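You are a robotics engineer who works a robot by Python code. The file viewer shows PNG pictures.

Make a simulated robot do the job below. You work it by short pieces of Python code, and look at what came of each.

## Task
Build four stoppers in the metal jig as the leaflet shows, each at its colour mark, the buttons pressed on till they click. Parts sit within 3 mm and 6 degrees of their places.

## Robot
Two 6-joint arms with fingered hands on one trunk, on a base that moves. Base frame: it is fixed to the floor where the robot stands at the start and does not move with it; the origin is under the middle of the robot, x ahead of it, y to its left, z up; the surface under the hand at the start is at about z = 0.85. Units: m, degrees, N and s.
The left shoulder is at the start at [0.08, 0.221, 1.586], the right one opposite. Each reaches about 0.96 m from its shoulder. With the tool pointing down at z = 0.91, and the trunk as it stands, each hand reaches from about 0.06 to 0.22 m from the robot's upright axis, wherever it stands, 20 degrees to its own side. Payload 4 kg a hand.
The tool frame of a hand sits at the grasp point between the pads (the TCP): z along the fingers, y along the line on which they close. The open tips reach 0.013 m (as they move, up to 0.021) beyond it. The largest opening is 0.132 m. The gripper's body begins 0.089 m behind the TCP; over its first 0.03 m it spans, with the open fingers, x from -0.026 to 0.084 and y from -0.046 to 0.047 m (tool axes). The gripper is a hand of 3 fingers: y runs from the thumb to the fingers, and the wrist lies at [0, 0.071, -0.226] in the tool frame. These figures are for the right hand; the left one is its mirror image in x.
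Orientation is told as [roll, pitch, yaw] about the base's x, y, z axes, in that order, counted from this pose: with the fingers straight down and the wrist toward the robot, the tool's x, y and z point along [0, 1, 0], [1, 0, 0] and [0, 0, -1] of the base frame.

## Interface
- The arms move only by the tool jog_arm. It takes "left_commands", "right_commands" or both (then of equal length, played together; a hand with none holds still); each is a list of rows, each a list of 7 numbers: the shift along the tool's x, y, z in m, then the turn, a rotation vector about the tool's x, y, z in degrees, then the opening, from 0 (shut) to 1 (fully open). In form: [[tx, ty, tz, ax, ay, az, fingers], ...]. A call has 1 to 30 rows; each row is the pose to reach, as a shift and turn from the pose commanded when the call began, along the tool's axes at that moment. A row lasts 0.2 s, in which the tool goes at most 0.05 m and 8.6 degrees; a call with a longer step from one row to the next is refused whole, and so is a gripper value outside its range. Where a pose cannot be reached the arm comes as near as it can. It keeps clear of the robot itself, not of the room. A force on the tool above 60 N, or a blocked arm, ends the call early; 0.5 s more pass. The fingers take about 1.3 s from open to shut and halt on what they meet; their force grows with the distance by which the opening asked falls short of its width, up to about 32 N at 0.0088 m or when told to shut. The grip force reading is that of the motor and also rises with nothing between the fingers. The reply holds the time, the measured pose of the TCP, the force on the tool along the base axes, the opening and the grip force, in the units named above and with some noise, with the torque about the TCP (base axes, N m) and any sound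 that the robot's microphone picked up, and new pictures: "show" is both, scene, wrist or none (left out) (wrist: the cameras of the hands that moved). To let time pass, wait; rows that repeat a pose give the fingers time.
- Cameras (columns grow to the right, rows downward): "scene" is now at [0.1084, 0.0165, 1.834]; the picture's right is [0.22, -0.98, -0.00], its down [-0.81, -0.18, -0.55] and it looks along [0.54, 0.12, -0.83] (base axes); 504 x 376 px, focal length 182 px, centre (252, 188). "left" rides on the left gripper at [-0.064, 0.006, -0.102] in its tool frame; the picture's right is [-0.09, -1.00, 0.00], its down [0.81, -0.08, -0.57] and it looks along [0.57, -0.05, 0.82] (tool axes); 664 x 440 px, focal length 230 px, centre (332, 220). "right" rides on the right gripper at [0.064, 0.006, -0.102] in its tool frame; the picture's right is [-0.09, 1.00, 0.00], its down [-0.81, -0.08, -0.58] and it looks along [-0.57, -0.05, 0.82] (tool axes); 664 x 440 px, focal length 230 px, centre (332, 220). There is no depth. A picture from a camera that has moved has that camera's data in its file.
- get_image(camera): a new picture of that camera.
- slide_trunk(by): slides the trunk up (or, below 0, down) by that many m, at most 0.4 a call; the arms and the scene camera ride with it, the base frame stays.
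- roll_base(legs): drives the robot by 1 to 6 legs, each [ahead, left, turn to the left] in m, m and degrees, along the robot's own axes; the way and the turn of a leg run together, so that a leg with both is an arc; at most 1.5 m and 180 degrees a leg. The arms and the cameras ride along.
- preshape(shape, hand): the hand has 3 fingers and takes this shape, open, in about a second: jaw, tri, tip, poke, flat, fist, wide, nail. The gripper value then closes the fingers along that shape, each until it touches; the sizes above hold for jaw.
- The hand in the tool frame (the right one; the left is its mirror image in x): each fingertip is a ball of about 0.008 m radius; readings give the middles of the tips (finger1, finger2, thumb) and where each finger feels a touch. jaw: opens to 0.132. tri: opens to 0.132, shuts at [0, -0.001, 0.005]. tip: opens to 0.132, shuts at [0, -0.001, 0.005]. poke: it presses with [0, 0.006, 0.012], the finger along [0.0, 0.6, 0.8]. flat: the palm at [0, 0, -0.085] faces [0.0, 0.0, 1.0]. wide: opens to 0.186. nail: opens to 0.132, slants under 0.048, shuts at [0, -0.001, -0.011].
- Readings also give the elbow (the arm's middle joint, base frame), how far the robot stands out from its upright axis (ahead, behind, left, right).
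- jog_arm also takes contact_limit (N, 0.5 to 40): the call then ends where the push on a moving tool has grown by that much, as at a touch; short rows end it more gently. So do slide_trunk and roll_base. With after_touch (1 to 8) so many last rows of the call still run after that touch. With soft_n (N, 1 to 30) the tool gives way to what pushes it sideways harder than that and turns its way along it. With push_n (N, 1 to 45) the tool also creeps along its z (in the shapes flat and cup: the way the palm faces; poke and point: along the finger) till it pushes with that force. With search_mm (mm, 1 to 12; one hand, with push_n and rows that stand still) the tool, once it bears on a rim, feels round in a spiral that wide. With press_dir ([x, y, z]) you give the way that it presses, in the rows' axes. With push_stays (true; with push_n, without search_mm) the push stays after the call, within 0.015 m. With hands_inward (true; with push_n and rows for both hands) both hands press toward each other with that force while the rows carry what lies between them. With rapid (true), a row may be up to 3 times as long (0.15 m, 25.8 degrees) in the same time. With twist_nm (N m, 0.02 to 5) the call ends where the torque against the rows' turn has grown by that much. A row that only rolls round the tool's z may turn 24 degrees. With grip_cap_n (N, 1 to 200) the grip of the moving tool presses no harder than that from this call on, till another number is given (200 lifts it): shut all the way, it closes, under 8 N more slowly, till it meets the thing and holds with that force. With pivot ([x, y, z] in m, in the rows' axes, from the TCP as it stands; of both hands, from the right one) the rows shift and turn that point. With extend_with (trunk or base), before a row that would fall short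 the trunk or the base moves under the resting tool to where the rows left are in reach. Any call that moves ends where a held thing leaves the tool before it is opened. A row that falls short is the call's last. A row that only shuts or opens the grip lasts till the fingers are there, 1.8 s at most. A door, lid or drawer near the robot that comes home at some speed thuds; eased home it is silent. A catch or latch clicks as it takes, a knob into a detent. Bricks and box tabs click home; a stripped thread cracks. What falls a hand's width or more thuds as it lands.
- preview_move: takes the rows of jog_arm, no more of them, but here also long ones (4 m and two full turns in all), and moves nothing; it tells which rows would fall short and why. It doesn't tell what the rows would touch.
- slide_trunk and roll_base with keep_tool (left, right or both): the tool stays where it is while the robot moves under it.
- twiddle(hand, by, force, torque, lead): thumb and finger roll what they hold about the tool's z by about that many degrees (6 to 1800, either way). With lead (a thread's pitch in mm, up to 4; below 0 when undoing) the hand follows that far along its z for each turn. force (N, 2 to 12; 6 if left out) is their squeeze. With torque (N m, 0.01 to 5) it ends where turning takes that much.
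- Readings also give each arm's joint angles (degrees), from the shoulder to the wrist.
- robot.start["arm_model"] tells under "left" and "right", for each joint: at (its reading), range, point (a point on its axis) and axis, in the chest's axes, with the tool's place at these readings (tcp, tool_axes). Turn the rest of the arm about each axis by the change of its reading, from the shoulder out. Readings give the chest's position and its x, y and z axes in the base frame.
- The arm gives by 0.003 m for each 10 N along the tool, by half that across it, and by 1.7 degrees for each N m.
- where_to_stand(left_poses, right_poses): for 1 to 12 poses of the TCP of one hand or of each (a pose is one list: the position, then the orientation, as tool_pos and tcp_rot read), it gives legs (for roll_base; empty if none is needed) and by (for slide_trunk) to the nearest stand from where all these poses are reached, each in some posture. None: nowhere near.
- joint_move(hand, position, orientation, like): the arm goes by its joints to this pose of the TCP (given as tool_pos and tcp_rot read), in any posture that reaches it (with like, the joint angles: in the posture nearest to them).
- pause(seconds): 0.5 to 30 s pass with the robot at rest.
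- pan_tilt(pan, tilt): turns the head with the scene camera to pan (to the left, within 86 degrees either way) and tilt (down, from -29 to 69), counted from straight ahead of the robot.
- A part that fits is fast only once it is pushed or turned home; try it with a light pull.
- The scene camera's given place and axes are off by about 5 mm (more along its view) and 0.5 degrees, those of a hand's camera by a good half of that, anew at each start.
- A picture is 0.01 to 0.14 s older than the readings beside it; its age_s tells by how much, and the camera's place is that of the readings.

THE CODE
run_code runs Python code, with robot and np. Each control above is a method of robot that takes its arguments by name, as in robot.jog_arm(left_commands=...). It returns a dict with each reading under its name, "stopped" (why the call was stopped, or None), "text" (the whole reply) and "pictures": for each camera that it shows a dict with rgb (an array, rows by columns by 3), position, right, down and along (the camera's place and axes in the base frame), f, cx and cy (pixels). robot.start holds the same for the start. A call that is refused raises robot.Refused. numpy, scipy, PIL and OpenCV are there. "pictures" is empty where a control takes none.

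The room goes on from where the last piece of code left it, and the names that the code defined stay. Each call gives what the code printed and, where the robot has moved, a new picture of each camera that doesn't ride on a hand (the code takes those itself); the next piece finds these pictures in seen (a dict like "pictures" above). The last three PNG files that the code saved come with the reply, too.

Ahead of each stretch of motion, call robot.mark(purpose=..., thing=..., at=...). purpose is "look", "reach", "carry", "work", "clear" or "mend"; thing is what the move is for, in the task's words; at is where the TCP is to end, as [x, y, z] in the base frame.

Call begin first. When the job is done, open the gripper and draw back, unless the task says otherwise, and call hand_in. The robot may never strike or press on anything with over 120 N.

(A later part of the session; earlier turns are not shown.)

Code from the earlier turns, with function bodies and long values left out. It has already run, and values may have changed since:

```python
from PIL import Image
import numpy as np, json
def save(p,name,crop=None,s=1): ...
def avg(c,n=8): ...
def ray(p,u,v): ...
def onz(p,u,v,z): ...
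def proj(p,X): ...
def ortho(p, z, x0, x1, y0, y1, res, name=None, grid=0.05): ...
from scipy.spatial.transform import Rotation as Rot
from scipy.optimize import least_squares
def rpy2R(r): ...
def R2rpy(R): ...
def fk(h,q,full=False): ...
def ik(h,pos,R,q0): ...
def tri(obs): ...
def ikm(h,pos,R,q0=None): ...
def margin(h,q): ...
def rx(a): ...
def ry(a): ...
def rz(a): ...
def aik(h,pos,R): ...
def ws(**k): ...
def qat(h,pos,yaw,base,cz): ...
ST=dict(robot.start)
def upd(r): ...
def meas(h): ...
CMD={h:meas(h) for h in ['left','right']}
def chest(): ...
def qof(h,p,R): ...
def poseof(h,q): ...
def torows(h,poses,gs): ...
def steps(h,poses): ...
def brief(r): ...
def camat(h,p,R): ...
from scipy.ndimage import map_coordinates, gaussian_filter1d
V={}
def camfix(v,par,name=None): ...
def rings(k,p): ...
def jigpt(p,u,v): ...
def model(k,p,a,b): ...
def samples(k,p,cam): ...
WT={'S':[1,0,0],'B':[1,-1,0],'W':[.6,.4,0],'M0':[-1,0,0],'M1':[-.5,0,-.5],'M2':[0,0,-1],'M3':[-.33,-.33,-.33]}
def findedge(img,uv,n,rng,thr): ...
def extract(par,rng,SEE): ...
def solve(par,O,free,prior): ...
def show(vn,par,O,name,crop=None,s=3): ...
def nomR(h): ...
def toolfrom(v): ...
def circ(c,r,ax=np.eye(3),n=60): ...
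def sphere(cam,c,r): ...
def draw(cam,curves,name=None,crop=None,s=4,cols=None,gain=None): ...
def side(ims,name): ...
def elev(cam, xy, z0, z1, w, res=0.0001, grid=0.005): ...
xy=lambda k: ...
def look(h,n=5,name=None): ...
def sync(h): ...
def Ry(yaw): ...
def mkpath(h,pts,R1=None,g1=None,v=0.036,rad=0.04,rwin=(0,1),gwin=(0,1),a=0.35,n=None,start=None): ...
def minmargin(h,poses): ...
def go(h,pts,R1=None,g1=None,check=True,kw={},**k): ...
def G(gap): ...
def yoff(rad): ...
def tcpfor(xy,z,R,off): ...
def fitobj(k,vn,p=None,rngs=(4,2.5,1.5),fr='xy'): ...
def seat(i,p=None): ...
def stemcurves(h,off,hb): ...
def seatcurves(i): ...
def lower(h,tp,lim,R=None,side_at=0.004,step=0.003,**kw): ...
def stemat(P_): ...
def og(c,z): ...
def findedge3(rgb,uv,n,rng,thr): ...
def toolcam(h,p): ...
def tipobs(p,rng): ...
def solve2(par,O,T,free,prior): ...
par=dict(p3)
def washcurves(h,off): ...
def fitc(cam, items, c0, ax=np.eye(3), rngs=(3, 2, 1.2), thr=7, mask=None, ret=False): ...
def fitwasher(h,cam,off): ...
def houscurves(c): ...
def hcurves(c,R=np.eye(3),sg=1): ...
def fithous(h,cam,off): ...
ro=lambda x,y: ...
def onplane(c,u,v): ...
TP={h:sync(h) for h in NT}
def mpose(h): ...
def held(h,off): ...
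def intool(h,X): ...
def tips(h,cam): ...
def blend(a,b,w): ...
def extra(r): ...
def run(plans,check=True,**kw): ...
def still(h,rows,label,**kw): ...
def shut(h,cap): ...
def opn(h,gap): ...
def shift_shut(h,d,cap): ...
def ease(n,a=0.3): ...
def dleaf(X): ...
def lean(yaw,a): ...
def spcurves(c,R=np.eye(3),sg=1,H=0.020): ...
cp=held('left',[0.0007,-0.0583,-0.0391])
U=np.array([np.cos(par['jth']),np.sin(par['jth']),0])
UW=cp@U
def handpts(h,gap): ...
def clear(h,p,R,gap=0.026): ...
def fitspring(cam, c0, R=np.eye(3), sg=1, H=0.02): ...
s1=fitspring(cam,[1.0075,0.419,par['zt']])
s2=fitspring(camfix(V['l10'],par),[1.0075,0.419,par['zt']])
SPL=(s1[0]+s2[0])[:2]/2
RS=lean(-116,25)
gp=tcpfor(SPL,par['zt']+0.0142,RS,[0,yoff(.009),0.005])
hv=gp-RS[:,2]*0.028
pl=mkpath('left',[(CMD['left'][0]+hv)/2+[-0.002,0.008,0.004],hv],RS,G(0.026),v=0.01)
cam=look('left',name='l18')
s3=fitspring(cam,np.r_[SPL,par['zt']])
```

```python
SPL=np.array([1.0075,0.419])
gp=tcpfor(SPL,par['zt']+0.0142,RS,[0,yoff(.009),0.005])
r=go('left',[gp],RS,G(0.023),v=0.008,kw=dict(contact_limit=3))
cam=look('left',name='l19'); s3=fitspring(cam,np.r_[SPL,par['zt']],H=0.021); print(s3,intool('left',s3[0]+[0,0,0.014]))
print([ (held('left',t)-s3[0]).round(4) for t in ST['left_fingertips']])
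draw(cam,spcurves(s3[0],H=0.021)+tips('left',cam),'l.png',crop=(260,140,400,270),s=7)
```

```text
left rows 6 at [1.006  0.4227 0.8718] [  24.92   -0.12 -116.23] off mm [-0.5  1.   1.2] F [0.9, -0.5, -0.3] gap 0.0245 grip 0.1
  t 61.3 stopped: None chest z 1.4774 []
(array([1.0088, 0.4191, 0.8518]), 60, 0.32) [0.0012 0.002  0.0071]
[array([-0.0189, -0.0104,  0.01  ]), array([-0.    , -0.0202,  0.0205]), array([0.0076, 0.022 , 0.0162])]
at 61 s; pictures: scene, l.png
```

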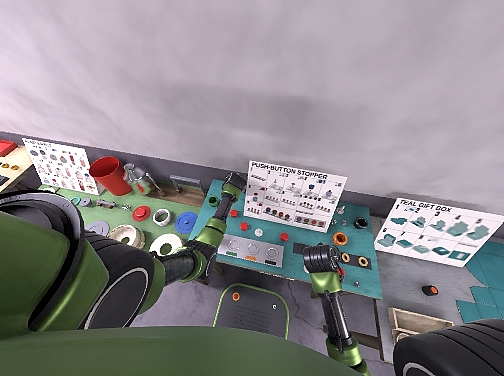

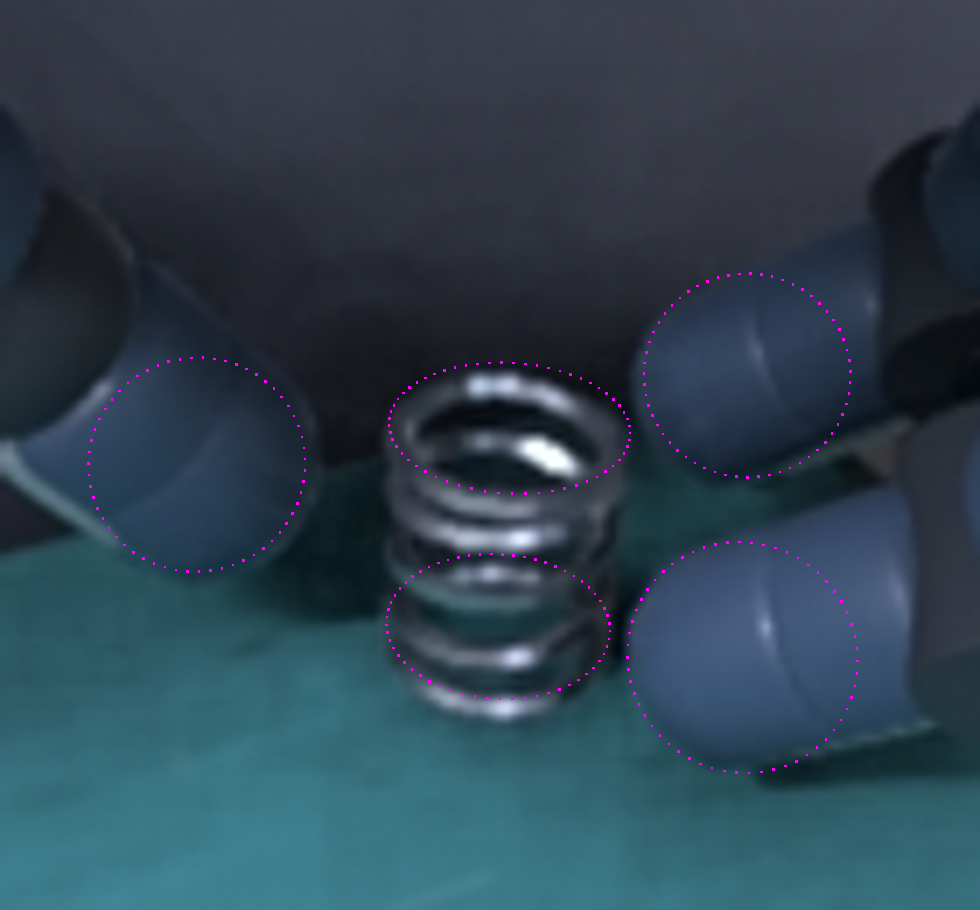

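```python
d=CMD['left'][1].T@np.array([0,0,-0.0008])
print(CMD['left'][0],TP['left'][0])
r=shift_shut('left',d,6)
cam=look('left',name='l20'); s4=fitspring(cam,np.r_[SPL,par['zt']],H=0.021); print(s4,intool('left',s4[0]+[0,0,0.014]))
print([ (held('left',t)-s4[0]).round(4) for t in ST['left_fingertips']])
draw(cam,spcurves(s4[0],H=0.021)+tips('left',cam),'l.png',crop=(260,140,400,270),s=7)
```

```text
[1.0064 0.4219 0.8707] [1.006  0.4227 0.8718]
shut [1.005  0.4225 0.8691] off mm [-1.4  0.6 -0.9] gap 0.0132 grip 4.3 F [0.3, 0.5, -0.2] tips [[-0.0123, 0.0145, 0.0047], [0.0116, 0.0137, 0.0051], [-0.0001, -0.0147, 0.0041]] None ['left_touch: [[-0.006, 0.0094, 0.0067], [0.0083, 0.0085, 0.0041], [0.0007, -0.0079, 0.0037]]']
(array([1.0062, 0.4209, 0.8518]), 51, 0.48) [0.0002 0.0009 0.0037]
[array([-0.0158, -0.0074,  0.0079]), array([ 0.0042, -0.0163,  0.0175]), array([0.0068, 0.014 , 0.0135])]
at 62 s; pictures: scene, l.png
```

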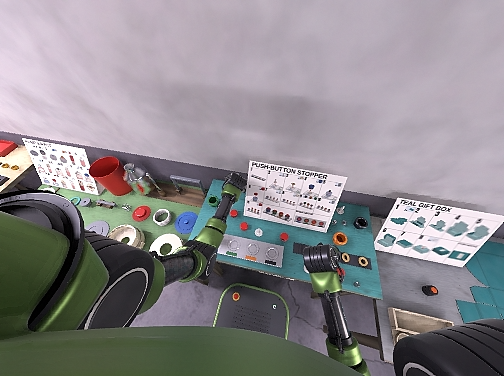

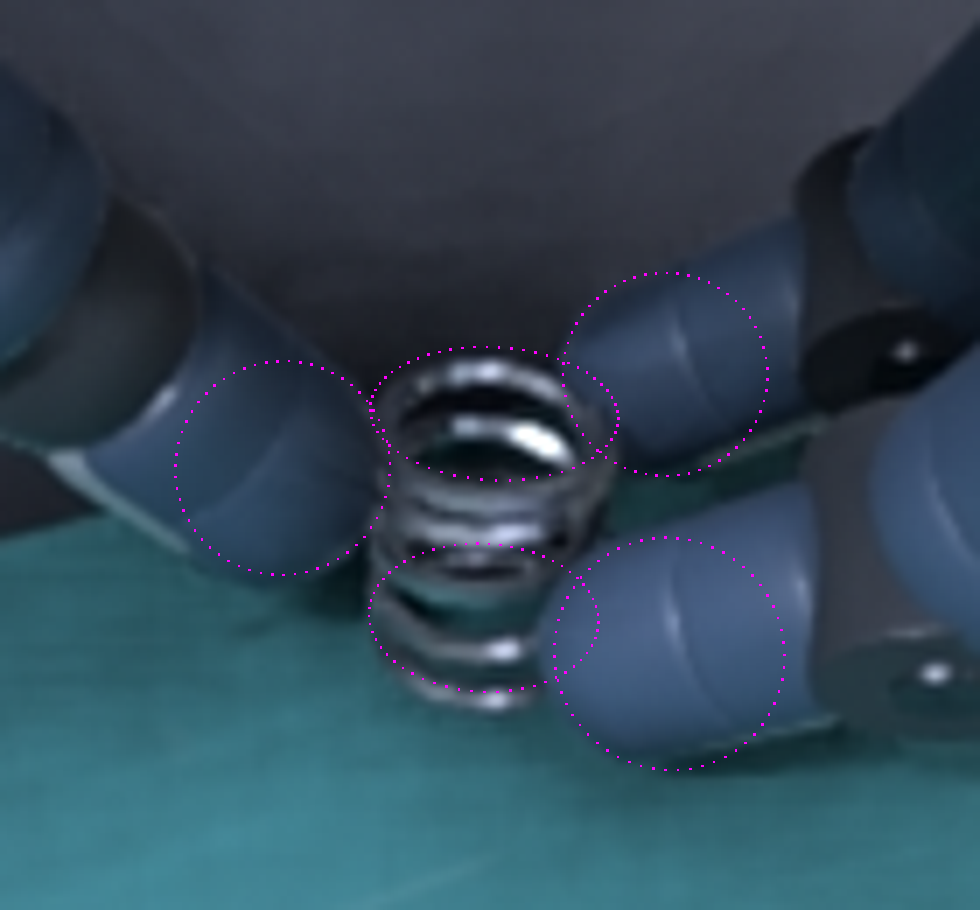

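```python
S=seat(0); p0,Rn=CMD['left']
axs=Rn.T@np.array([0,0,1.]); offs=np.array([-0.0007,0.0017,0.0047])-axs*0.0145   # spring's axis and foot in the tool frame
for dy in [0,-15,15]:
    R2=rz(np.radians(dy))@Rn; hp=tcpfor(S,S[2]+0.0515+0.006,R2,offs); print(dy,qof('left',hp,R2))
R2=Rn; hp=tcpfor(S,S[2]+0.0515+0.006,R2,offs)
pl=mkpath('left',[p0+[-0.004,0.003,0.025],[0.93,0.445,0.95],[hp[0],hp[1],0.965],hp],R2,v=0.03,rad=0.025)
print([int(clear('left',p,R,0.013).min()) for p,R in pl[0]],minmargin('left',pl[0]))
robot.mark(purpose='carry',thing='spring onto the stem in the blue housing',at=(hp-[0,0,0.01]).tolist())
r=run({'left':pl})
cam=look('left',name='l21')
def frame(a):
    a=np.array(a)/np.linalg.norm(a); x=np.cross([0,1,0],a); x/=np.linalg.norm(x); return np.stack([x,np.cross(a,x),a],1)
def hat(c): return [circ(c+[0,0,z],rr) for rr,z in ((0.0205,0.0475),(0.004,0.051))]
draw(cam,spcurves(held('left',offs),TP['left'][1]@frame(axs),H=0.021)+hat(S),'l.png',crop=(260,150,400,290),s=7,cols=[(255,0,255)]*2+[(0,255,0)]*2)
print(r['left_fingertips'])
```

```text
0 [   5.7356  -38.9237    0.      132.2747  -23.225   -52.4972 -111.1294]
-15 [  17.6781  -37.446     0.      131.6594    1.2005  -48.0213 -145.8719]
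15 [ -6.5288 -37.8493   0.     131.8332 -38.6128 -67.3131 -84.5318]
[11, 14, 21, 24, 22, 21, 33, 44, 60, 77, 98, 121, 145, 167, 185, 190, 188, 186, 186] [62 60 58 56 53 46 41 36 31 27 23 20 16 14 12 13 14 15 15]
left rows 19 at [0.6791 0.4428 0.941 ] [  24.91   -0.06 -116.12] off mm [-0.2  2.6  1. ] F [-0.3, 0.7, 0.2] gap 0.0132 grip 5.8
  t 67.2 stopped: None chest z 1.4779 ['left_touch: [[-0.0071, 0.0093, 0.0062], [0.0075, 0.0093, 0.0037], [0.0006, -0.0077, 0.0038]]']
[[-0.0121, 0.0134, 0.0046], [0.012, 0.0124, 0.0047], [-0.0001, -0.0147, 0.0041]]
at 67 s; pictures: scene, l.png
```

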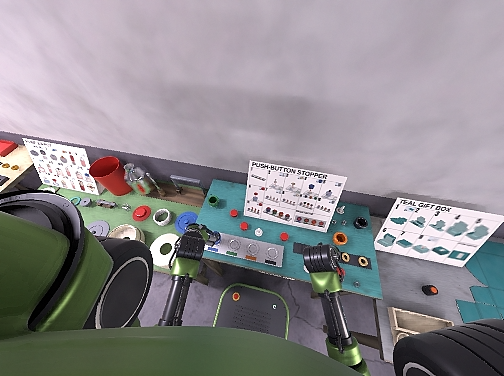

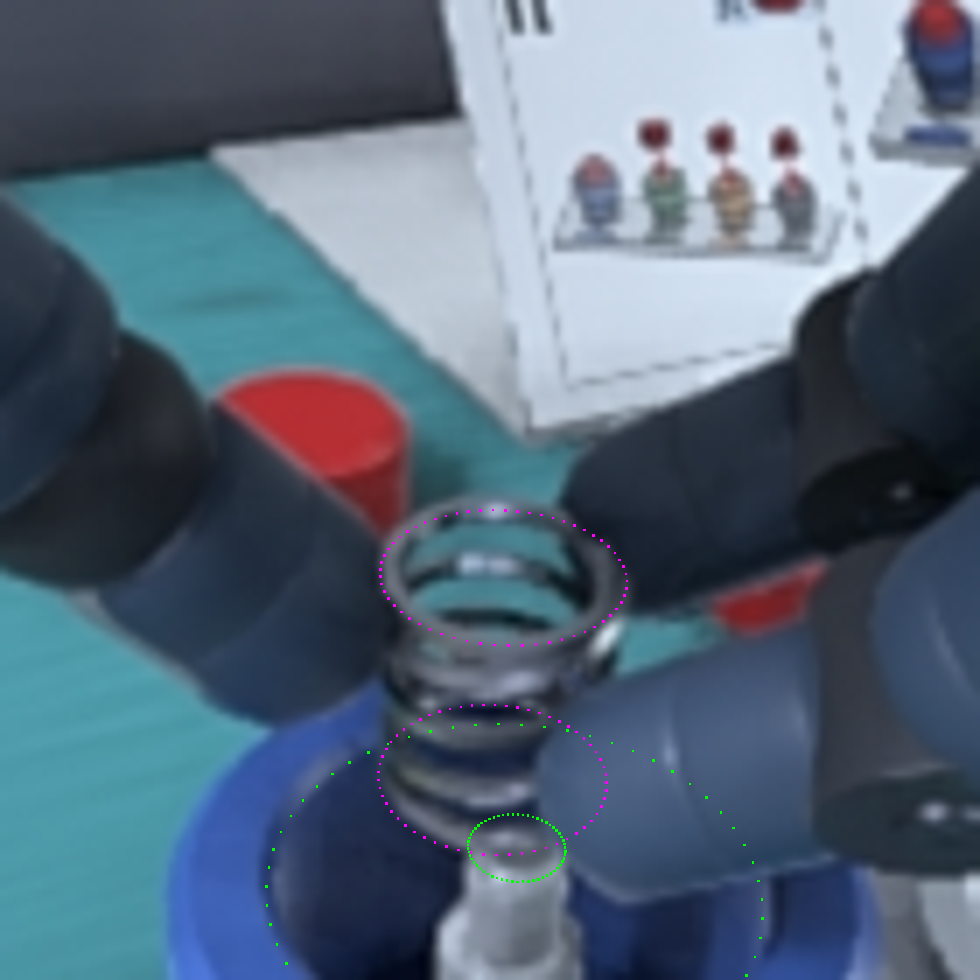

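```python
def axisfrom(ax0,tx,ty): return Rot.from_rotvec(np.radians([tx,ty,0])).as_matrix()@ax0
def circum(tp,a):
    F=frame(a); q=np.array(tp)@F[:,:2]; A=2*(q[1:]-q[0]); b=(q[1:]**2).sum(1)-(q[0]**2).sum(); c=np.linalg.solve(A,b)
    return F[:,:2]@c+F[:,2]*(np.array(tp)@F[:,2]).mean(),np.linalg.norm(q[0]-c)
ims=[]
for ty,hh in [(0,0.0135),(-6,0.013),(-12,0.0125)]:
    a=axisfrom(axs,0,-ty); 
    if abs(a[2])<abs(axs[2]): a=axisfrom(axs,0,ty)
    c,rr=circum(r['left_fingertips'],a); o=c-a*hh; print(ty,a,c,rr,held('left',o))
    F=TP['left'][1]@frame(a)
    ims.append(draw(cam,[circ(held('left',o+a*z),0.009,F,40) for z in (0.001,0.020)],None,crop=(305,160,351,225),s=10))
side(ims,'l.png')
print(fitc(cam,[(0.0205,0.0475,-150,150)],S),fitc(cam,[(0.029,0.045,60,130),(0.029,0.045,-130,-60)],S),S)
draw(cam,hat(S)+[circ(S+[0,0,0.045],0.029),circ(S+[0,0,0.0415],0.006)]+seatcurves(0),'s.png',crop=(260,70,400,230),s=6)
```

```text
0 [ 0.4213  0.0009 -0.9069] [-0.0005  0.0013  0.0043] 0.015982704772377027 [0.6798 0.441  0.9235]
-6 [ 0.3242  0.0009 -0.946 ] [-0.0005  0.0015  0.0043] 0.016171014881396897 [0.6809 0.4402 0.924 ]
-12 [ 0.2236  0.0009 -0.9747] [-0.0005  0.0016  0.0044] 0.01631393503800062 [0.682  0.4395 0.9246]
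(array([0.6804, 0.437 , 0.8635]), 44, 0.25) (array([0.6821, 0.4372, 0.8635]), 20, 0.26) [0.6797 0.4381 0.8635]
at 67 s; pictures: l.png, s.png
```

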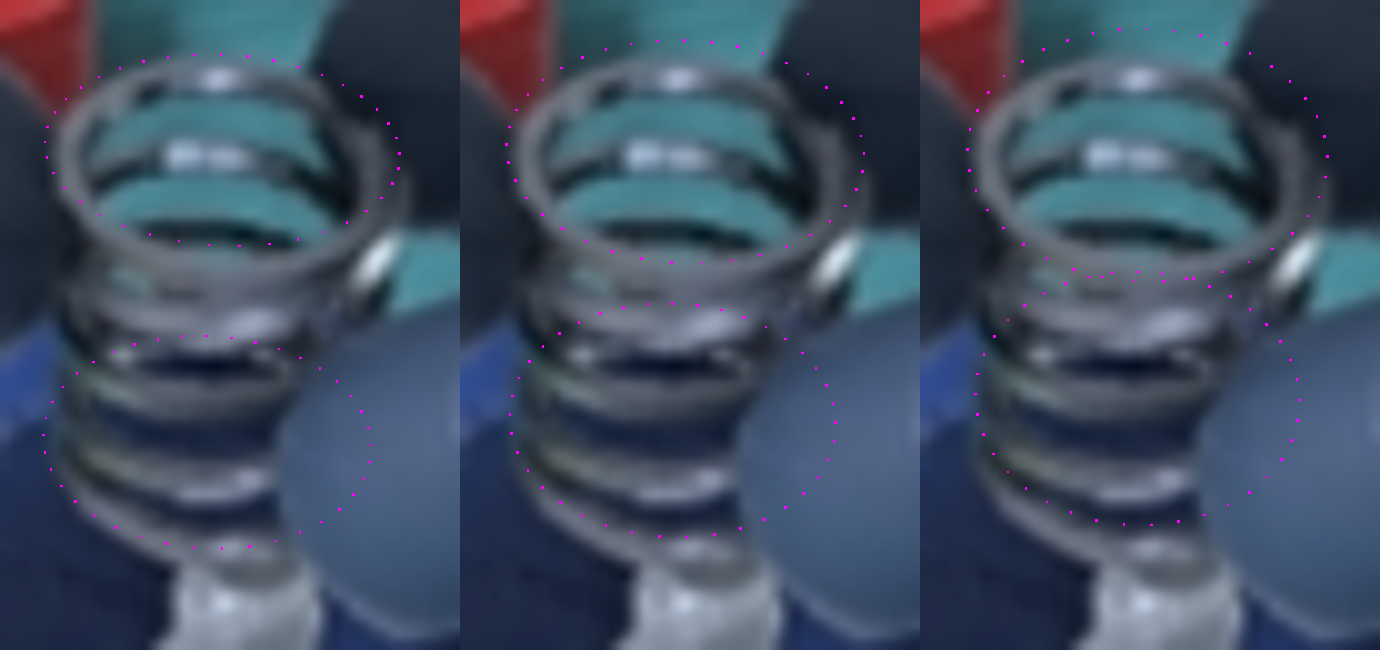

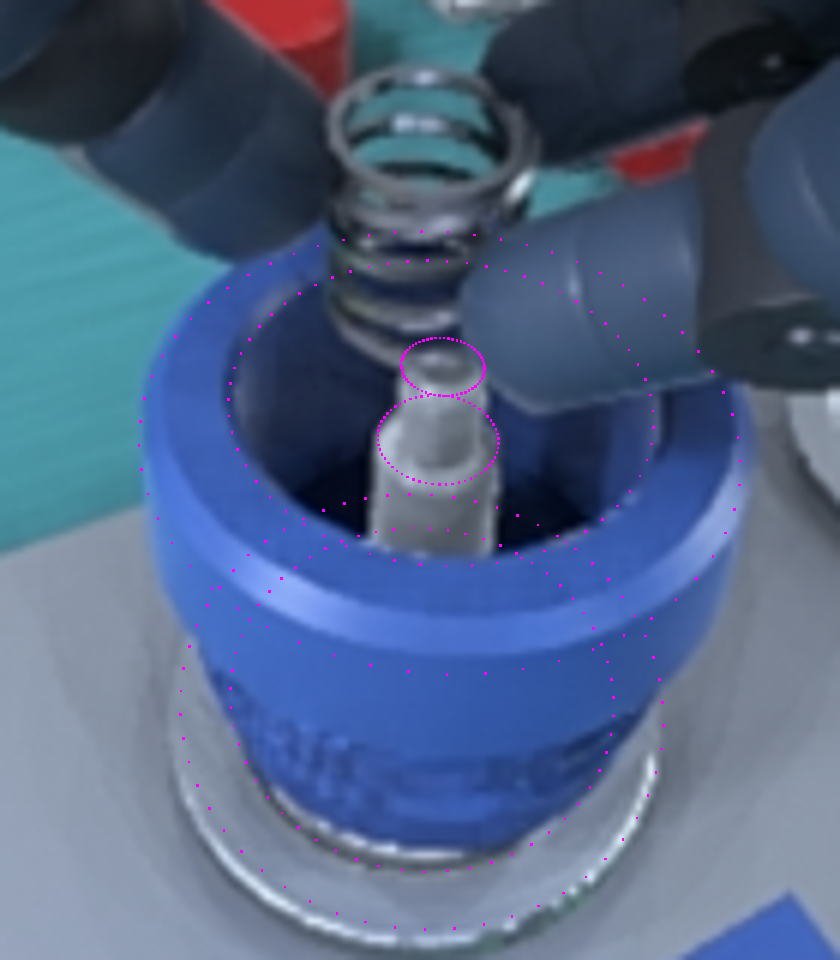

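```python
a=axisfrom(axs,0,-5) if abs(axisfrom(axs,0,-5)[2])>abs(axs[2]) else axisfrom(axs,0,5)
c,_=circum(r['left_fingertips'],a); offs2=c-a*0.0145+[0,0.0005,0]; axs2=a
tp=tcpfor(S,0.912,CMD['left'][1],offs2); print(tp,CMD['left'][0],held('left',offs2))
r=lower('left',tp,2,side_at=0.004,step=0.0025)
cam=look('left',name='l22')
print([held('left',t) for t in r['left_fingertips']],held('left',offs2))
print(fitc(cam,[(0.0205,0.0475,-150,150)],S))
F=TP['left'][1]@frame(axs2)
draw(cam,[circ(held('left',offs2+axs2*z),0.009,F,40) for z in (0.001,0.020)]+hat(S),'l.png',crop=(270,120,390,240),s=8,cols=[(255,0,255)]*2+[(0,255,0)]*2)
```

```text
[0.6782 0.441  0.9306] [0.6792 0.4406 0.9402] [0.6806 0.4398 0.9225]
left rows 4 at [0.6792 0.4412 0.931 ] [  24.97   -0.08 -116.21] off mm [1.  0.2 0.5] F [-0.6, -0.2, 0.2] gap 0.0126 grip 5.6
  t 68.4 stopped: None chest z 1.4779 ['left_touch: [[-0.0069, 0.0095, 0.0056], [0.0077, 0.0081, 0.0036], [0.0016, -0.008, 0.0041]]']
[array([0.6653, 0.4336, 0.9222]), array([0.6853, 0.4244, 0.9319]), array([0.6872, 0.4536, 0.9273])] [0.6807 0.4382 0.9125]
(array([0.6775, 0.4383, 0.8635]), 24, 0.28)
at 68 s; pictures: scene, l.png
```

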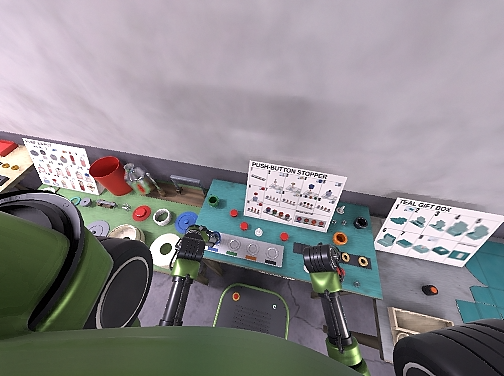

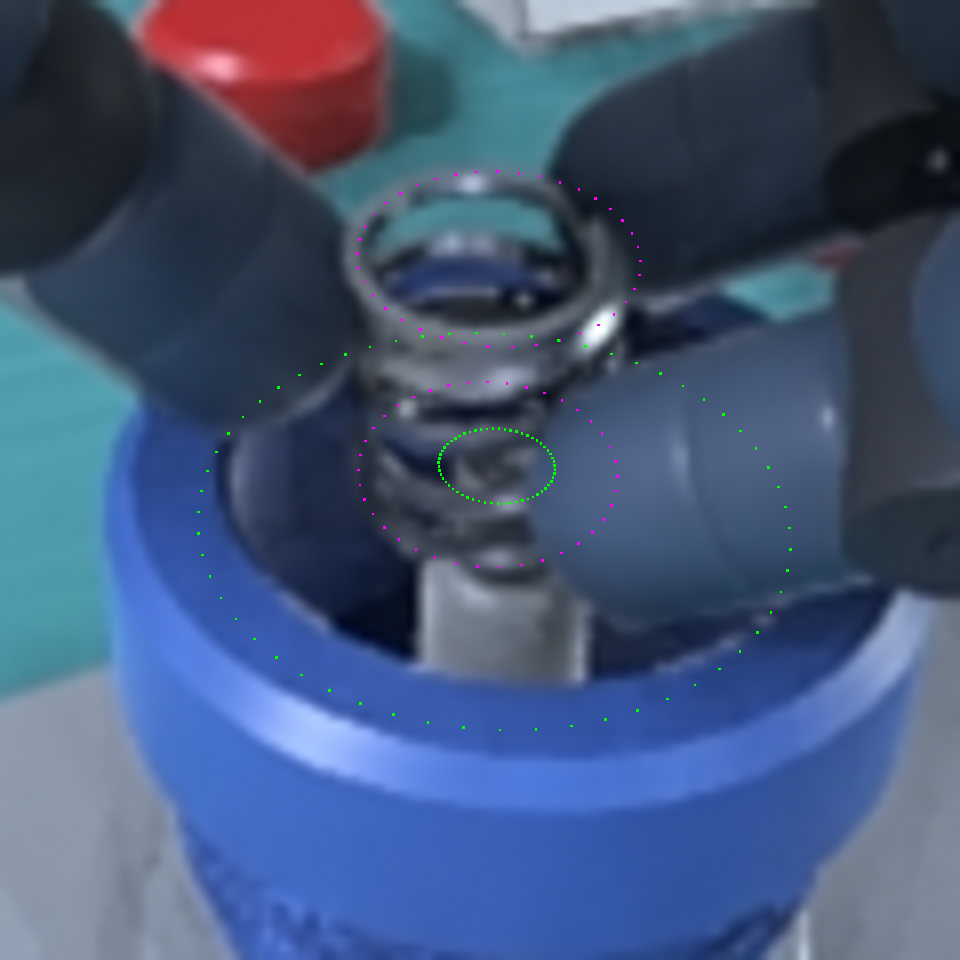

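```python
def markc(i): 
    t=np.linspace(-1,1,14); o=np.ones(14); return model('M%d'%i,par,np.r_[t,t,o,-o],np.r_[o,-o,t,t])
cs=hat(S)+[circ(S+[0,0,0.045],0.029)]+seatcurves(0)+[markc(0),markc(1)]+seatcurves(1)
side([draw(camfix(V[vn],par),cs,None,crop=(215,50,395,240),s=4) for vn in ['l21','l22']],'l.png')
```

```text
at 68 s; pictures: l.png
```

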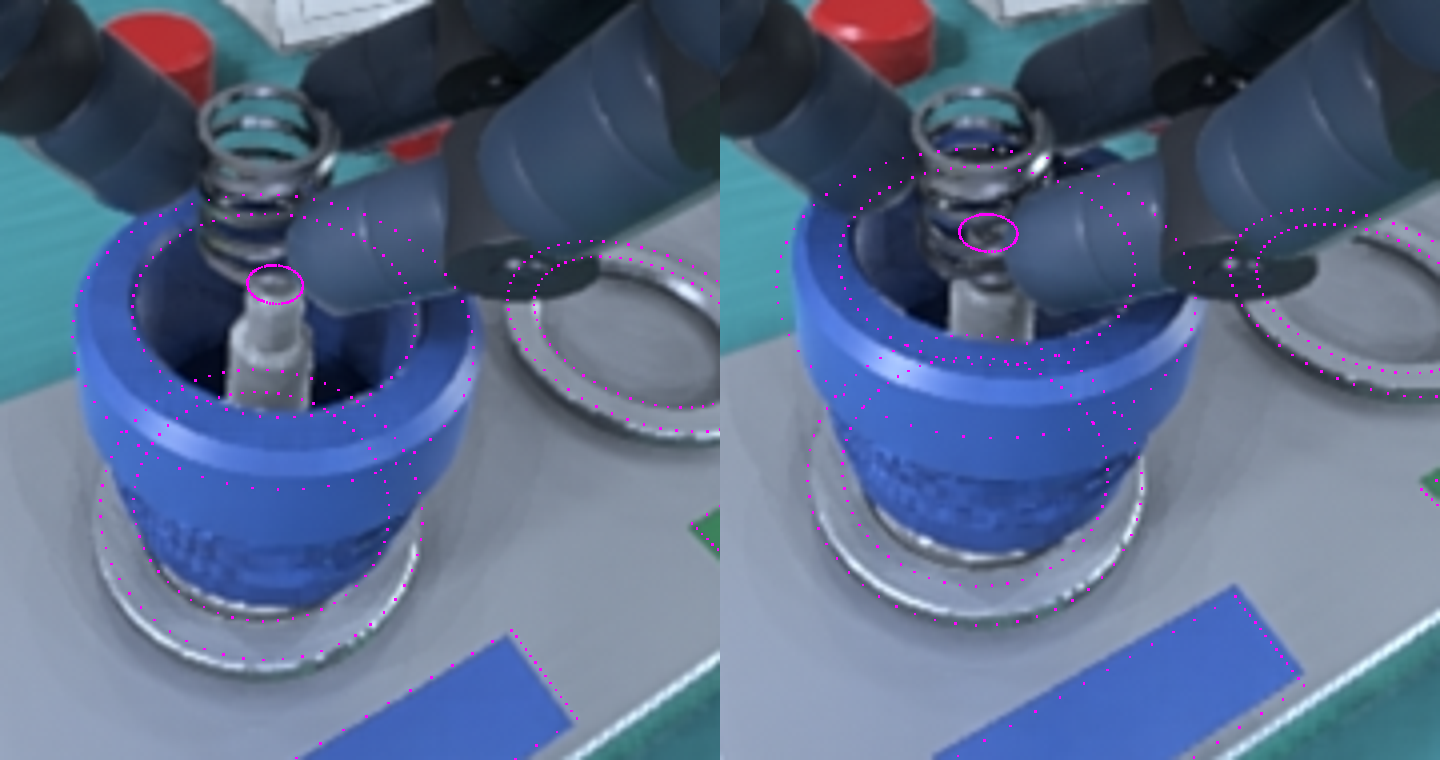

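```python
par['rh']=0.0035
def locate(vn,keys=None,rings_=(),verbose=True,rngs=(4,2.5,1.5)):
    v=V[vn]; h=v['hand']; x=np.zeros(6); cam0=camfix(v,par); p0,R0_=toolfrom(v)
    def cm(x):
        Rr=Rot.from_rotvec(x[3:]).as_matrix()
        return dict(cam0,position=p0+x[:3]+Rr@(cam0['position']-p0),right=Rr@cam0['right'],down=Rr@cam0['down'],along=Rr@cam0['along'])
    for rng in rngs:
        cam=cm(x); X=[];PT=[];N=[]
        for k in (keys or 'M0 M1 M2 M3').split():
            if ((model(k,par,np.zeros(1),np.zeros(1))-cam['position'])@cam['along'])[0]<0.05: continue
            a,b,uv,n=samples(k,par,cam); pt,ok=findedge(cam['rgb'].astype(float)@np.array(WT.get(k,WT.get(k[0]))),uv,n,rng,9)
            if k[0]=='M':
                ins=uv-n*3.5; out=uv+n*3; col=lambda q: np.stack([map_coordinates(cam['rgb'][...,c].astype(float),[q[:,1]-.5,q[:,0]-.5],order=1,mode='nearest') for c in range(3)],1)
                co=col(out); ok&=(co.min(1)>95)&(np.ptp(co,axis=1)<60)
            if ok.sum()>5: X.append(model(k,par,a,b)[ok]); PT.append(pt[ok]); N.append(n[ok])
        X=np.concatenate(X);PT=np.concatenate(PT);N=np.concatenate(N)
        s=least_squares(lambda x: np.r_[((PT-proj(cm(x),X))*N).sum(1)/0.7,x[:3]/0.0015,x[3:]/0.002],x,x_scale=1e-3,loss='soft_l1'); x=s.x
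    sd=np.sqrt(np.diag(np.linalg.inv(s.jac.T@s.jac)))
    if verbose: print('locate',vn,'shift mm',(x[:3]*1000).round(1),'+-',(sd[:3]*1000).round(1),'rot deg',np.degrees(x[3:]).round(2),len(X),'res',np.median(abs(s.fun[:-6])*.7).round(2))
    return cm(x),(p0+x[:3],Rot.from_rotvec(x[3:]).as_matrix()@R0_)
for vn in ['l6','l7','l8','l13','l14','l15','r6','r7','r8','r9']:
    try: locate(vn,'M0 M1')
    except Exception as e: print(vn,e)
c21,t21=locate('l21','M0 M1 B1'); cam,TP['left']=locate('l22','M0 M1 B1')
print(fitc(c21,[(0.0205,0.0475,-150,150)],S),fitc(cam,[(0.0205,0.0475,-120,30)],S))
print([held('left',t) for t in r['left_fingertips']],held('left',offs2)-S)
```

```text
locate l6 shift mm [-0.1  0.3  0.2] +- [0.1 0.2 0.4] rot deg [-0.03 -0.   -0.04] 61 res 0.12
locate l7 shift mm [-0.2 -0.4 -0.6] +- [0.1 0.2 0.4] rot deg [-0.02 -0.    0.  ] 59 res 0.13
locate l8 shift mm [-0.2 -0.4 -0.5] +- [0.1 0.2 0.5] rot deg [-0.03 -0.    0.02] 48 res 0.13
locate l13 shift mm [ 0.1 -1.4 -0.6] +- [0.2 0.3 0.7] rot deg [-0.02 -0.    0.04] 41 res 0.12
locate l14 shift mm [ 0.7  0.2 -0. ] +- [0.2 0.2 0.7] rot deg [ 0.   -0.   -0.01] 11 res 0.1
locate l15 shift mm [ 0.7  0.2 -0.1] +- [0.3 0.2 0.7] rot deg [ 0. -0. -0.] 10 res 0.02
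locate r6 shift mm [ 0.1  0.4 -0.5] +- [0.3 0.2 1. ] rot deg [ 0.02 -0.01  0.02] 35 res 0.26
locate r7 shift mm [ 1.4 -1.4  0.2] +- [0.3 0.2 0.7] rot deg [ 0.01 -0.01  0.02] 25 res 0.36
locate r8 shift mm [ 1.8  0.4 -0.8] +- [0.3 0.2 0.7] rot deg [ 0.02 -0.02  0.02] 20 res 0.38
locate r9 shift mm [ 1.6  0.4 -1. ] +- [0.3 0.2 0.6] rot deg [ 0.01 -0.02 -0.01] 25 res 0.4
locate l21 shift mm [ 1.  -1.7 -1. ] +- [0.1 0.2 0.3] rot deg [-0.06  0.03 -0.13] 89 res 0.23
locate l22 shift mm [ 1.9  0.7 -1. ] +- [0.1 0.2 0.4] rot deg [-0.06  0.28 -0.2 ] 74 res 0.15
(array([0.6806, 0.4356, 0.8635]), 42, 0.31) (array([0.6779, 0.4381, 0.8635]), 17, 0.35)
[array([0.6671, 0.4343, 0.9212]), array([0.6871, 0.425 , 0.9308]), array([0.6891, 0.4543, 0.9262])] [0.0028 0.0008 0.0479]
at 68 s; pictures: none, as the robot has not moved
```

```python
d=(CMD['left'][1].T@np.array([-0.002,-0.0008,0.0002])).tolist()
r=still('left',[d+[0,0,0,0.0],d+[0,0,0,0.0],d+[0,0,0,G(0.024)]],'open')
cam=look('left',name='l23'); cam,TP['left']=locate('l23','M0 M1 B1')
draw(cam,hat(S),'l.png',crop=(270,110,390,240),s=8)
```

```text
open [0.6759 0.4407 0.9301] off mm [-0.5  0.5 -0.7] gap 0.0219 grip 0.0 F [1.0, -0.6, 1.1] tips [[-0.0122, 0.0178, 0.0036], [0.0122, 0.0186, 0.0052], [-0.0001, -0.0198, 0.0037]] None ['left_touch: [[-0.0158, 0.0209, 0.0112], -, [-0.0048, -0.0222, 0.0153]]']
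locate l23 shift mm [-0.1 -0.1  0.4] +- [0.1 0.2 0.3] rot deg [-0.01 -0.01  0.05] 102 res 0.25
at 70 s; pictures: scene, l.png
```

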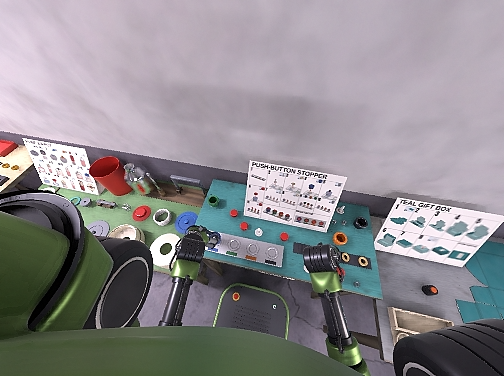

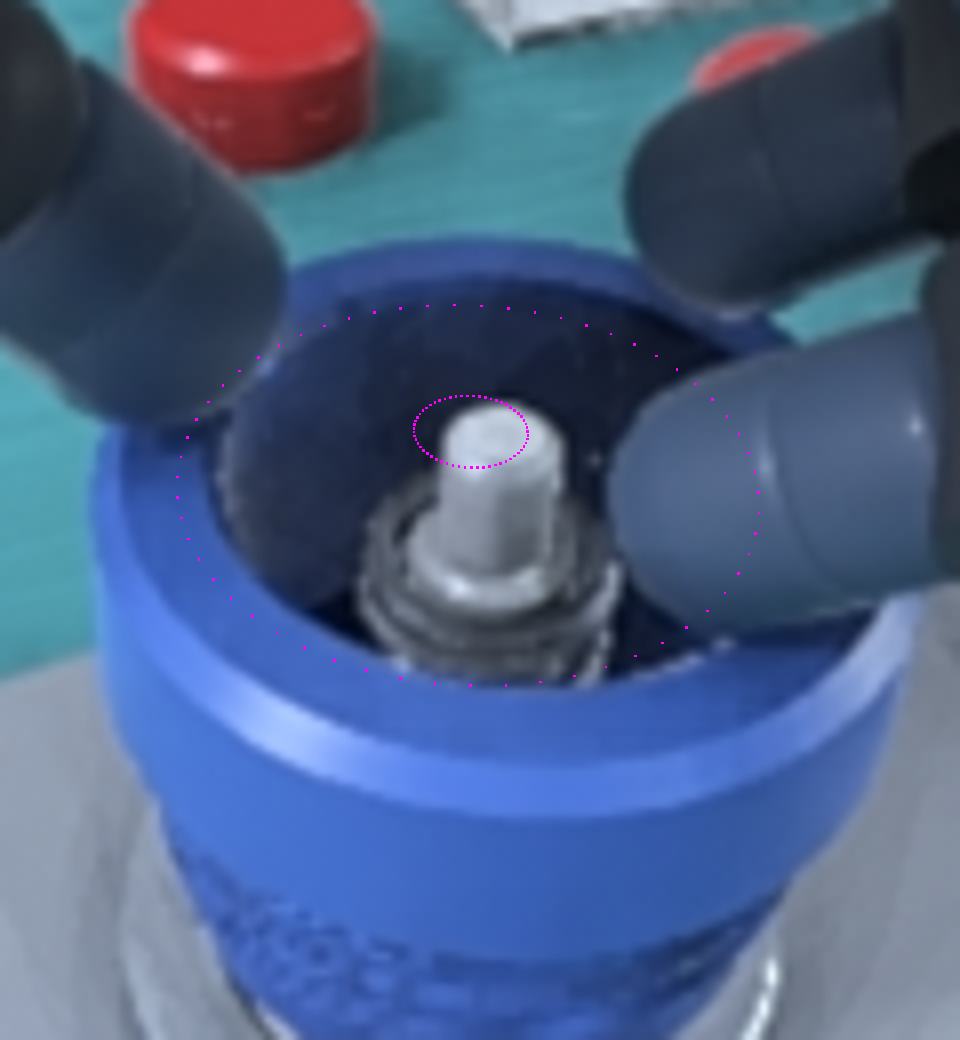

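```python
p0=CMD['left'][0]; RL=Ry(-122)
gp=tcpfor(xy('B1'),par['zt']+0.013+0.005,RL,[0,yoff(.0194),0])
pl=mkpath('left',[p0+[0,0,0.03],gp+[-0.01,0,0.085],gp+[0,0,0.028]],RL,G(0.056),v=0.028,rad=0.02,rwin=(.15,.85),gwin=(.15,.8))
print([int(clear('left',p,R,g*.132).min()) for (p,R),g in zip(*pl)],minmargin('left',pl[0]))
robot.mark(purpose='reach',thing='button for the blue stopper',at=gp.tolist())
r=run({'left':pl})
cam=look('left',name='l24'); b=fitobj('B1','l24'); print(b,xy('B1'))
def btcurves(c,R=np.eye(3),sg=1): return [circ(np.array(c)+sg*R[:,2]*z,rr,R) for rr,z in ((0.0194,0.0),(0.0194,0.016))]
draw(cam,btcurves(np.r_[b[0],par['zt']])+tips('left',cam),'l.png')
sc=avg('scene',6); save(sc,'s.png',(190,200,300,280),10)
```

```text
[187, 192, 180, 157, 132, 108, 84, 59, 42, 31, 26, 25] [15 13 13 15 19 24 29 29 30 33 34 34]
left rows 12 at [0.8424 0.411  0.897 ] [   0.02    0.01 -121.77] off mm [ 1.1  0.9 -0.8] F [0.0, -0.7, -0.2] gap 0.0551 grip 0.0
  t 73.7 stopped: None chest z 1.4779 []
(array([0.8413, 0.41  ]), 47, 0.13079435536423725) (np.float64(0.8408694704209267), np.float64(0.4093468912610831))
at 74 s; pictures: scene, l.png, s.png
```

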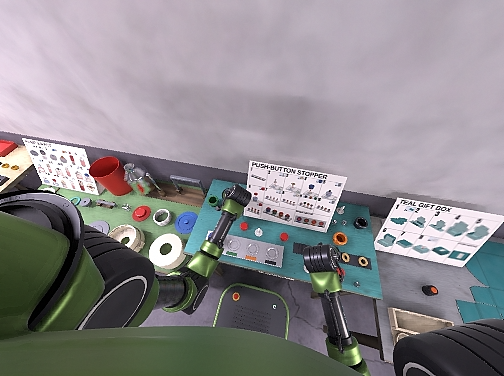

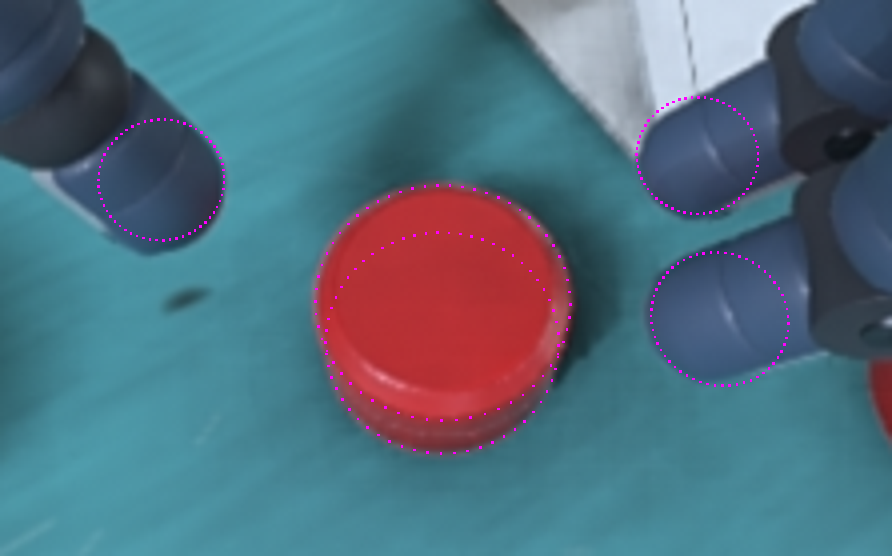

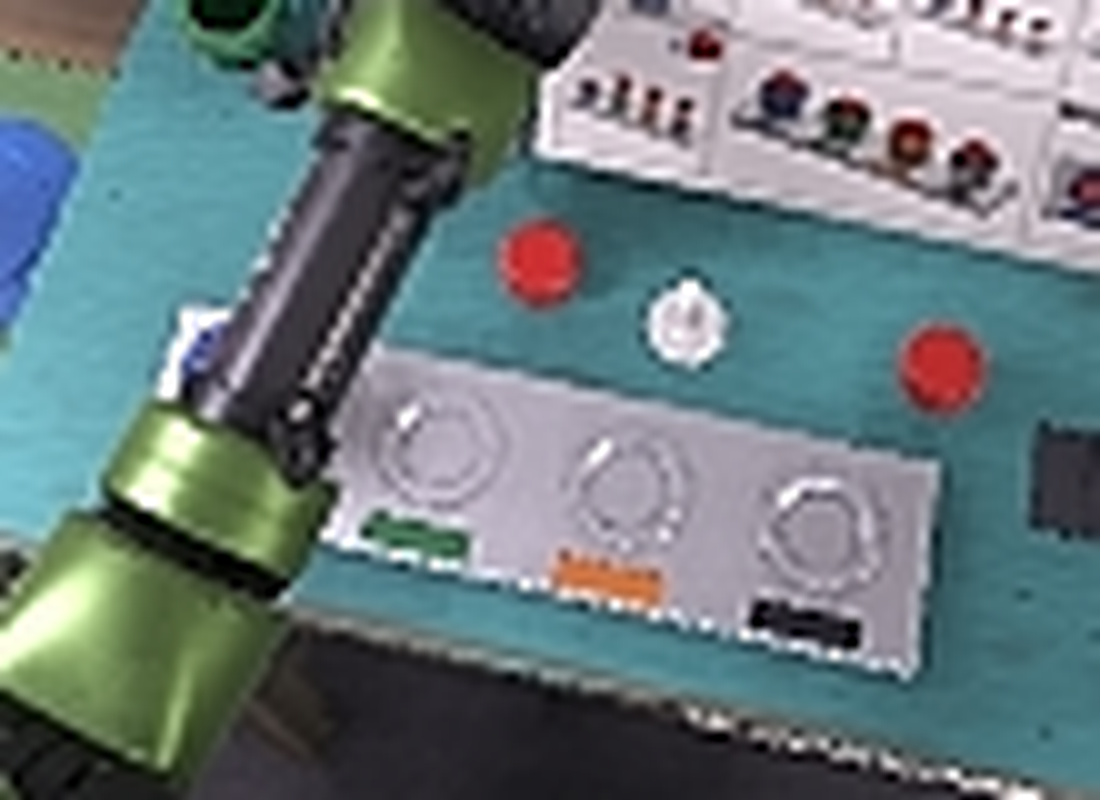

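```python
bxy=(b[0]+np.array(xy('B1')))/2
gp=tcpfor(bxy,par['zt']+0.0125+0.005,CMD['left'][1],[0,yoff(.0194),0])
r=go('left',[gp],None,G(0.049),v=0.011)
cam=look('left',name='l25'); b=fitobj('B1','l25'); o=intool('left',np.r_[b[0],par['zt']]); print(b,o)
def fitbtn(h,cam,off):
    R=TP[h][1]; RG=[1,-1,0]
    c,n,e=fitc(cam,[(0.0194,-0.0158,125,235,RG),(0.0194,-0.0005,-50,50,RG)],held(h,off),R); return intool(h,c),n,e
if np.abs(o[:2]-[0,0.0009]).max()<0.0025:
    r=shut('left',10)
    cam=look('left',name='l26'); b=fitobj('B1','l26'); offb=intool('left',np.r_[b[0],par['zt']]); print(b,offb,fitbtn('left',cam,offb))
draw(cam,btcurves(np.r_[b[0],par['zt']])+tips('left',cam),'l.png')
```

```text
left rows 5 at [0.8408 0.4109 0.8706] [   0.06   -0.04 -121.77] off mm [-0.7  0.5  1.3] F [-0.6, 0.3, -0.2] gap 0.0494 grip 0.1
  t 74.9 stopped: None chest z 1.4779 []
(array([0.8404, 0.4098]), 45, 0.3938839746265991) [0.0002 0.0011 0.0188]
shut [0.8406 0.4109 0.8705] off mm [-0.8  0.4  1. ] gap 0.0331 grip 7.8 F [-1.1, 0.1, 0.9] tips [[-0.0117, 0.0238, 0.0038], [0.0112, 0.0243, 0.0052], [0.0003, -0.0239, 0.0043]] None ['left_touch: [[-0.008, 0.0193, 0.0054], [0.009, 0.0188, 0.0051], [-0.0011, -0.0181, 0.0039]]']
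(array([0.8402, 0.4099]), 42, 0.3992836576918235) [0.0002 0.0011 0.0187] (array([-0.0001,  0.001 ,  0.0187]), 34, 0.14)
at 76 s; pictures: scene, l.png
```

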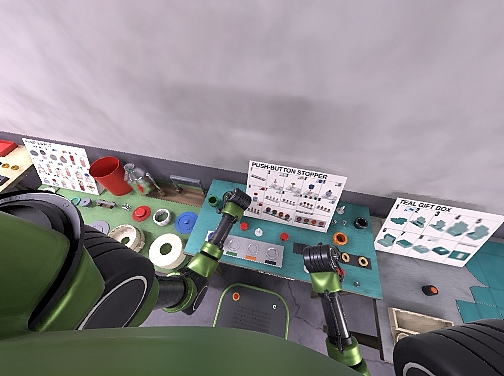

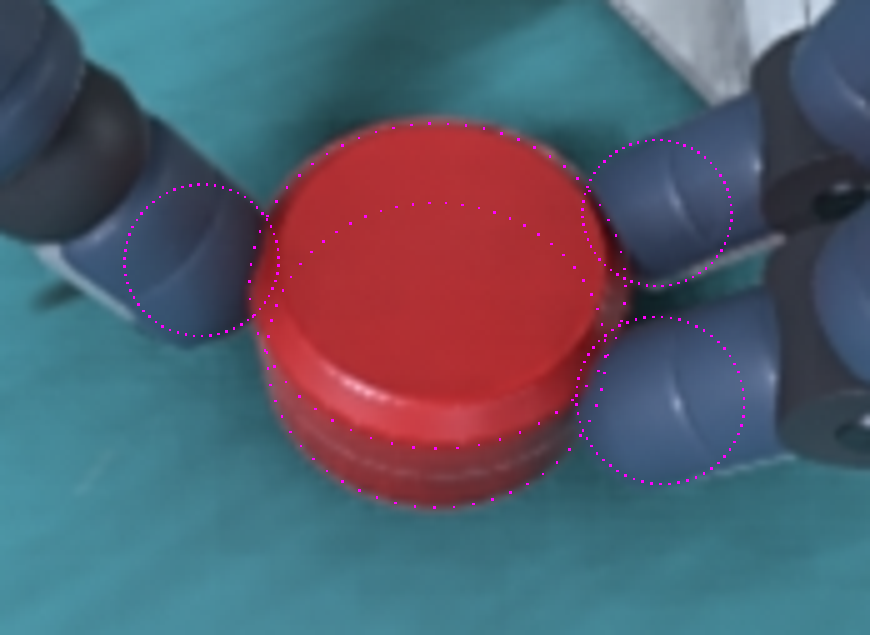

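```python
offb=np.array([0.0,0.001,0.0187]); S=seat(0); p0,Rn=CMD['left']
hp=tcpfor(S,S[2]+0.0515+0.009,Rn,offb)
robot.mark(purpose='carry',thing='button onto the blue stopper',at=(hp-[0,0,0.013]).tolist())
r=go('left',[[p0[0]-0.004,p0[1],0.955],[hp[0],hp[1],0.962],hp],None,v=0.028,rad=0.03)
look('left',name='l27'); cam,TP['left']=locate('l27','M0 M1')
ob=fitbtn('left',cam,offb); print(ob,held('left',ob[0])-S, CMD['left'][0],TP['left'][0])
RIM=0.0495
f=fitc(cam,[(0.0208,RIM,-75,75),(0.029,RIM-0.0025,70,110),(0.029,RIM-0.0025,-110,-70)],S); print(f,f[0]-S)
draw(cam,btcurves(held('left',ob[0]),TP['left'][1],-1)+[circ(f[0]+[0,0,RIM],0.0208),circ(f[0]+[0,0,RIM-.0025],0.029)]+seatcurves(0),'l.png',cols=[(255,0,255)]*2+[(0,255,0)]*2+[(255,255,0)]*2)
```

```text
left rows 13 at [0.6791 0.4392 0.9433] [   0.03   -0.09 -121.84] off mm [-1.2  0.3  0.6] F [0.4, -0.3, -0.6] gap 0.0322 grip 9.9
  t 79.4 stopped: None chest z 1.4774 ['left_touch: [[-0.0086, 0.0195, 0.0055], [0.0091, 0.0193, 0.0056], [-0.0013, -0.0178, 0.0045]]']
locate l27 shift mm [ 0.5 -0.2 -0.8] +- [0.2 0.3 0.5] rot deg [ 0.   -0.01  0.03] 55 res 0.12
(array([-0.0004,  0.001 ,  0.0187]), 27, 0.24) [-0.001   0.0003  0.0603] [0.6801 0.439  0.9428] [0.6796 0.439  0.9425]
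(array([0.6789, 0.4367, 0.8635]), 38, 0.37) [-0.0009 -0.0014  0.    ]
at 79 s; pictures: scene, l.png
```

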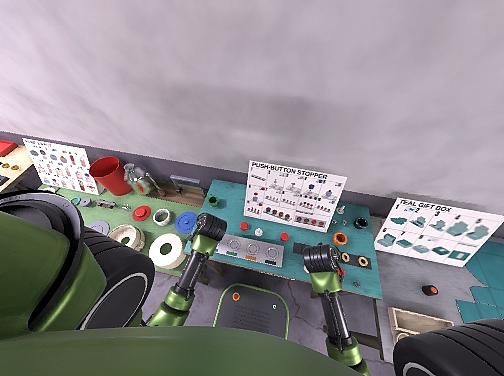

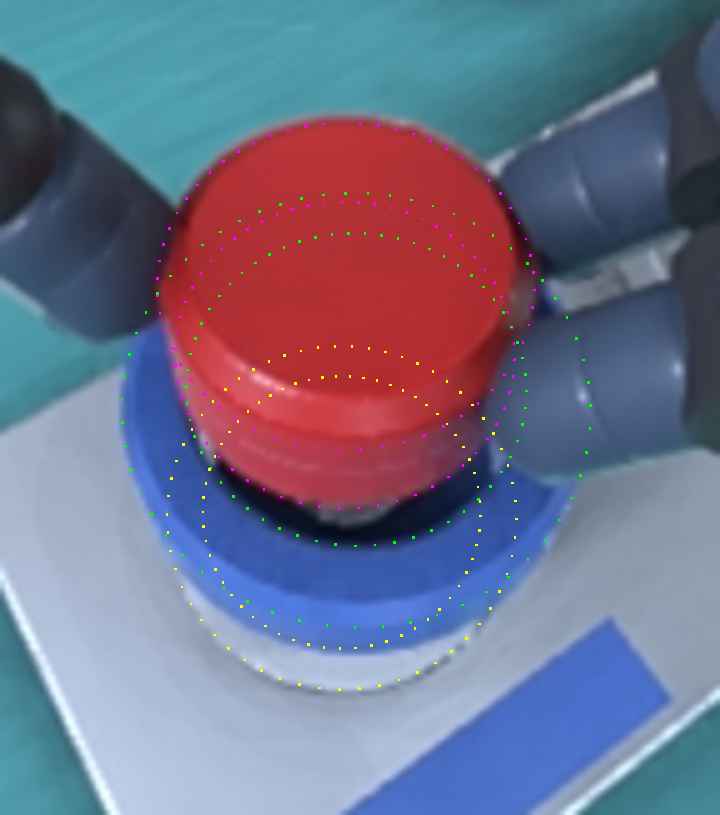

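```python
offb=np.array([0.0001,0.001,0.0187])
tgt=S+[-0.0007,-0.0012,0]
tp=tcpfor(tgt,S[2]+0.043,CMD['left'][1],offb)
r=lower('left',tp,2.5,side_at=0.003,step=0.002)
look('left',name='l28'); cam,TP['left']=locate('l28','M0 M1')
ob=fitbtn('left',cam,offb); print(ob,held('left',ob[0])-S)
f=fitc(cam,[(0.0272,RIM,-60,60)],S); print(f,f[0]-S)
draw(cam,btcurves(held('left',offb),TP['left'][1],-1)+[circ(tgt+[0,0,RIM],0.0208),circ(tgt+[0,0,RIM-.0025],0.029)]+seatcurves(0),'l.png',cols=[(255,0,255)]*2+[(0,255,0)]*2+[(255,255,0)]*2)
```

```text
left rows 9 at [0.6781 0.4367 0.9282] [   0.07   -0.19 -121.82] off mm [-1.4 -1.1  2.9] F [0.1, 0.3, 1.5] gap 0.0326 grip 9.6
  t 81.8 stopped: stopped in row 9 (left hand): the force on the tool changed by as much as was asked; the c chest z 1.4774 ['left_touch: [[-0.0081, 0.0187, 0.0048], [0.0087, 0.0186, 0.006], [-0.0009, -0.0177, 0.0049]]']
locate l28 shift mm [ 0.8  0.9 -0.7] +- [0.2 0.2 0.5] rot deg [ 0.   -0.01 -0.01] 50 res 0.12
(array([0.0004, 0.0004, 0.0187]), 41, 0.35) [-0.0007 -0.0011  0.0453]
(array([0.6787, 0.4361, 0.8635]), 22, 0.04) [-0.001  -0.0019  0.    ]
at 82 s; pictures: scene, l.png
```

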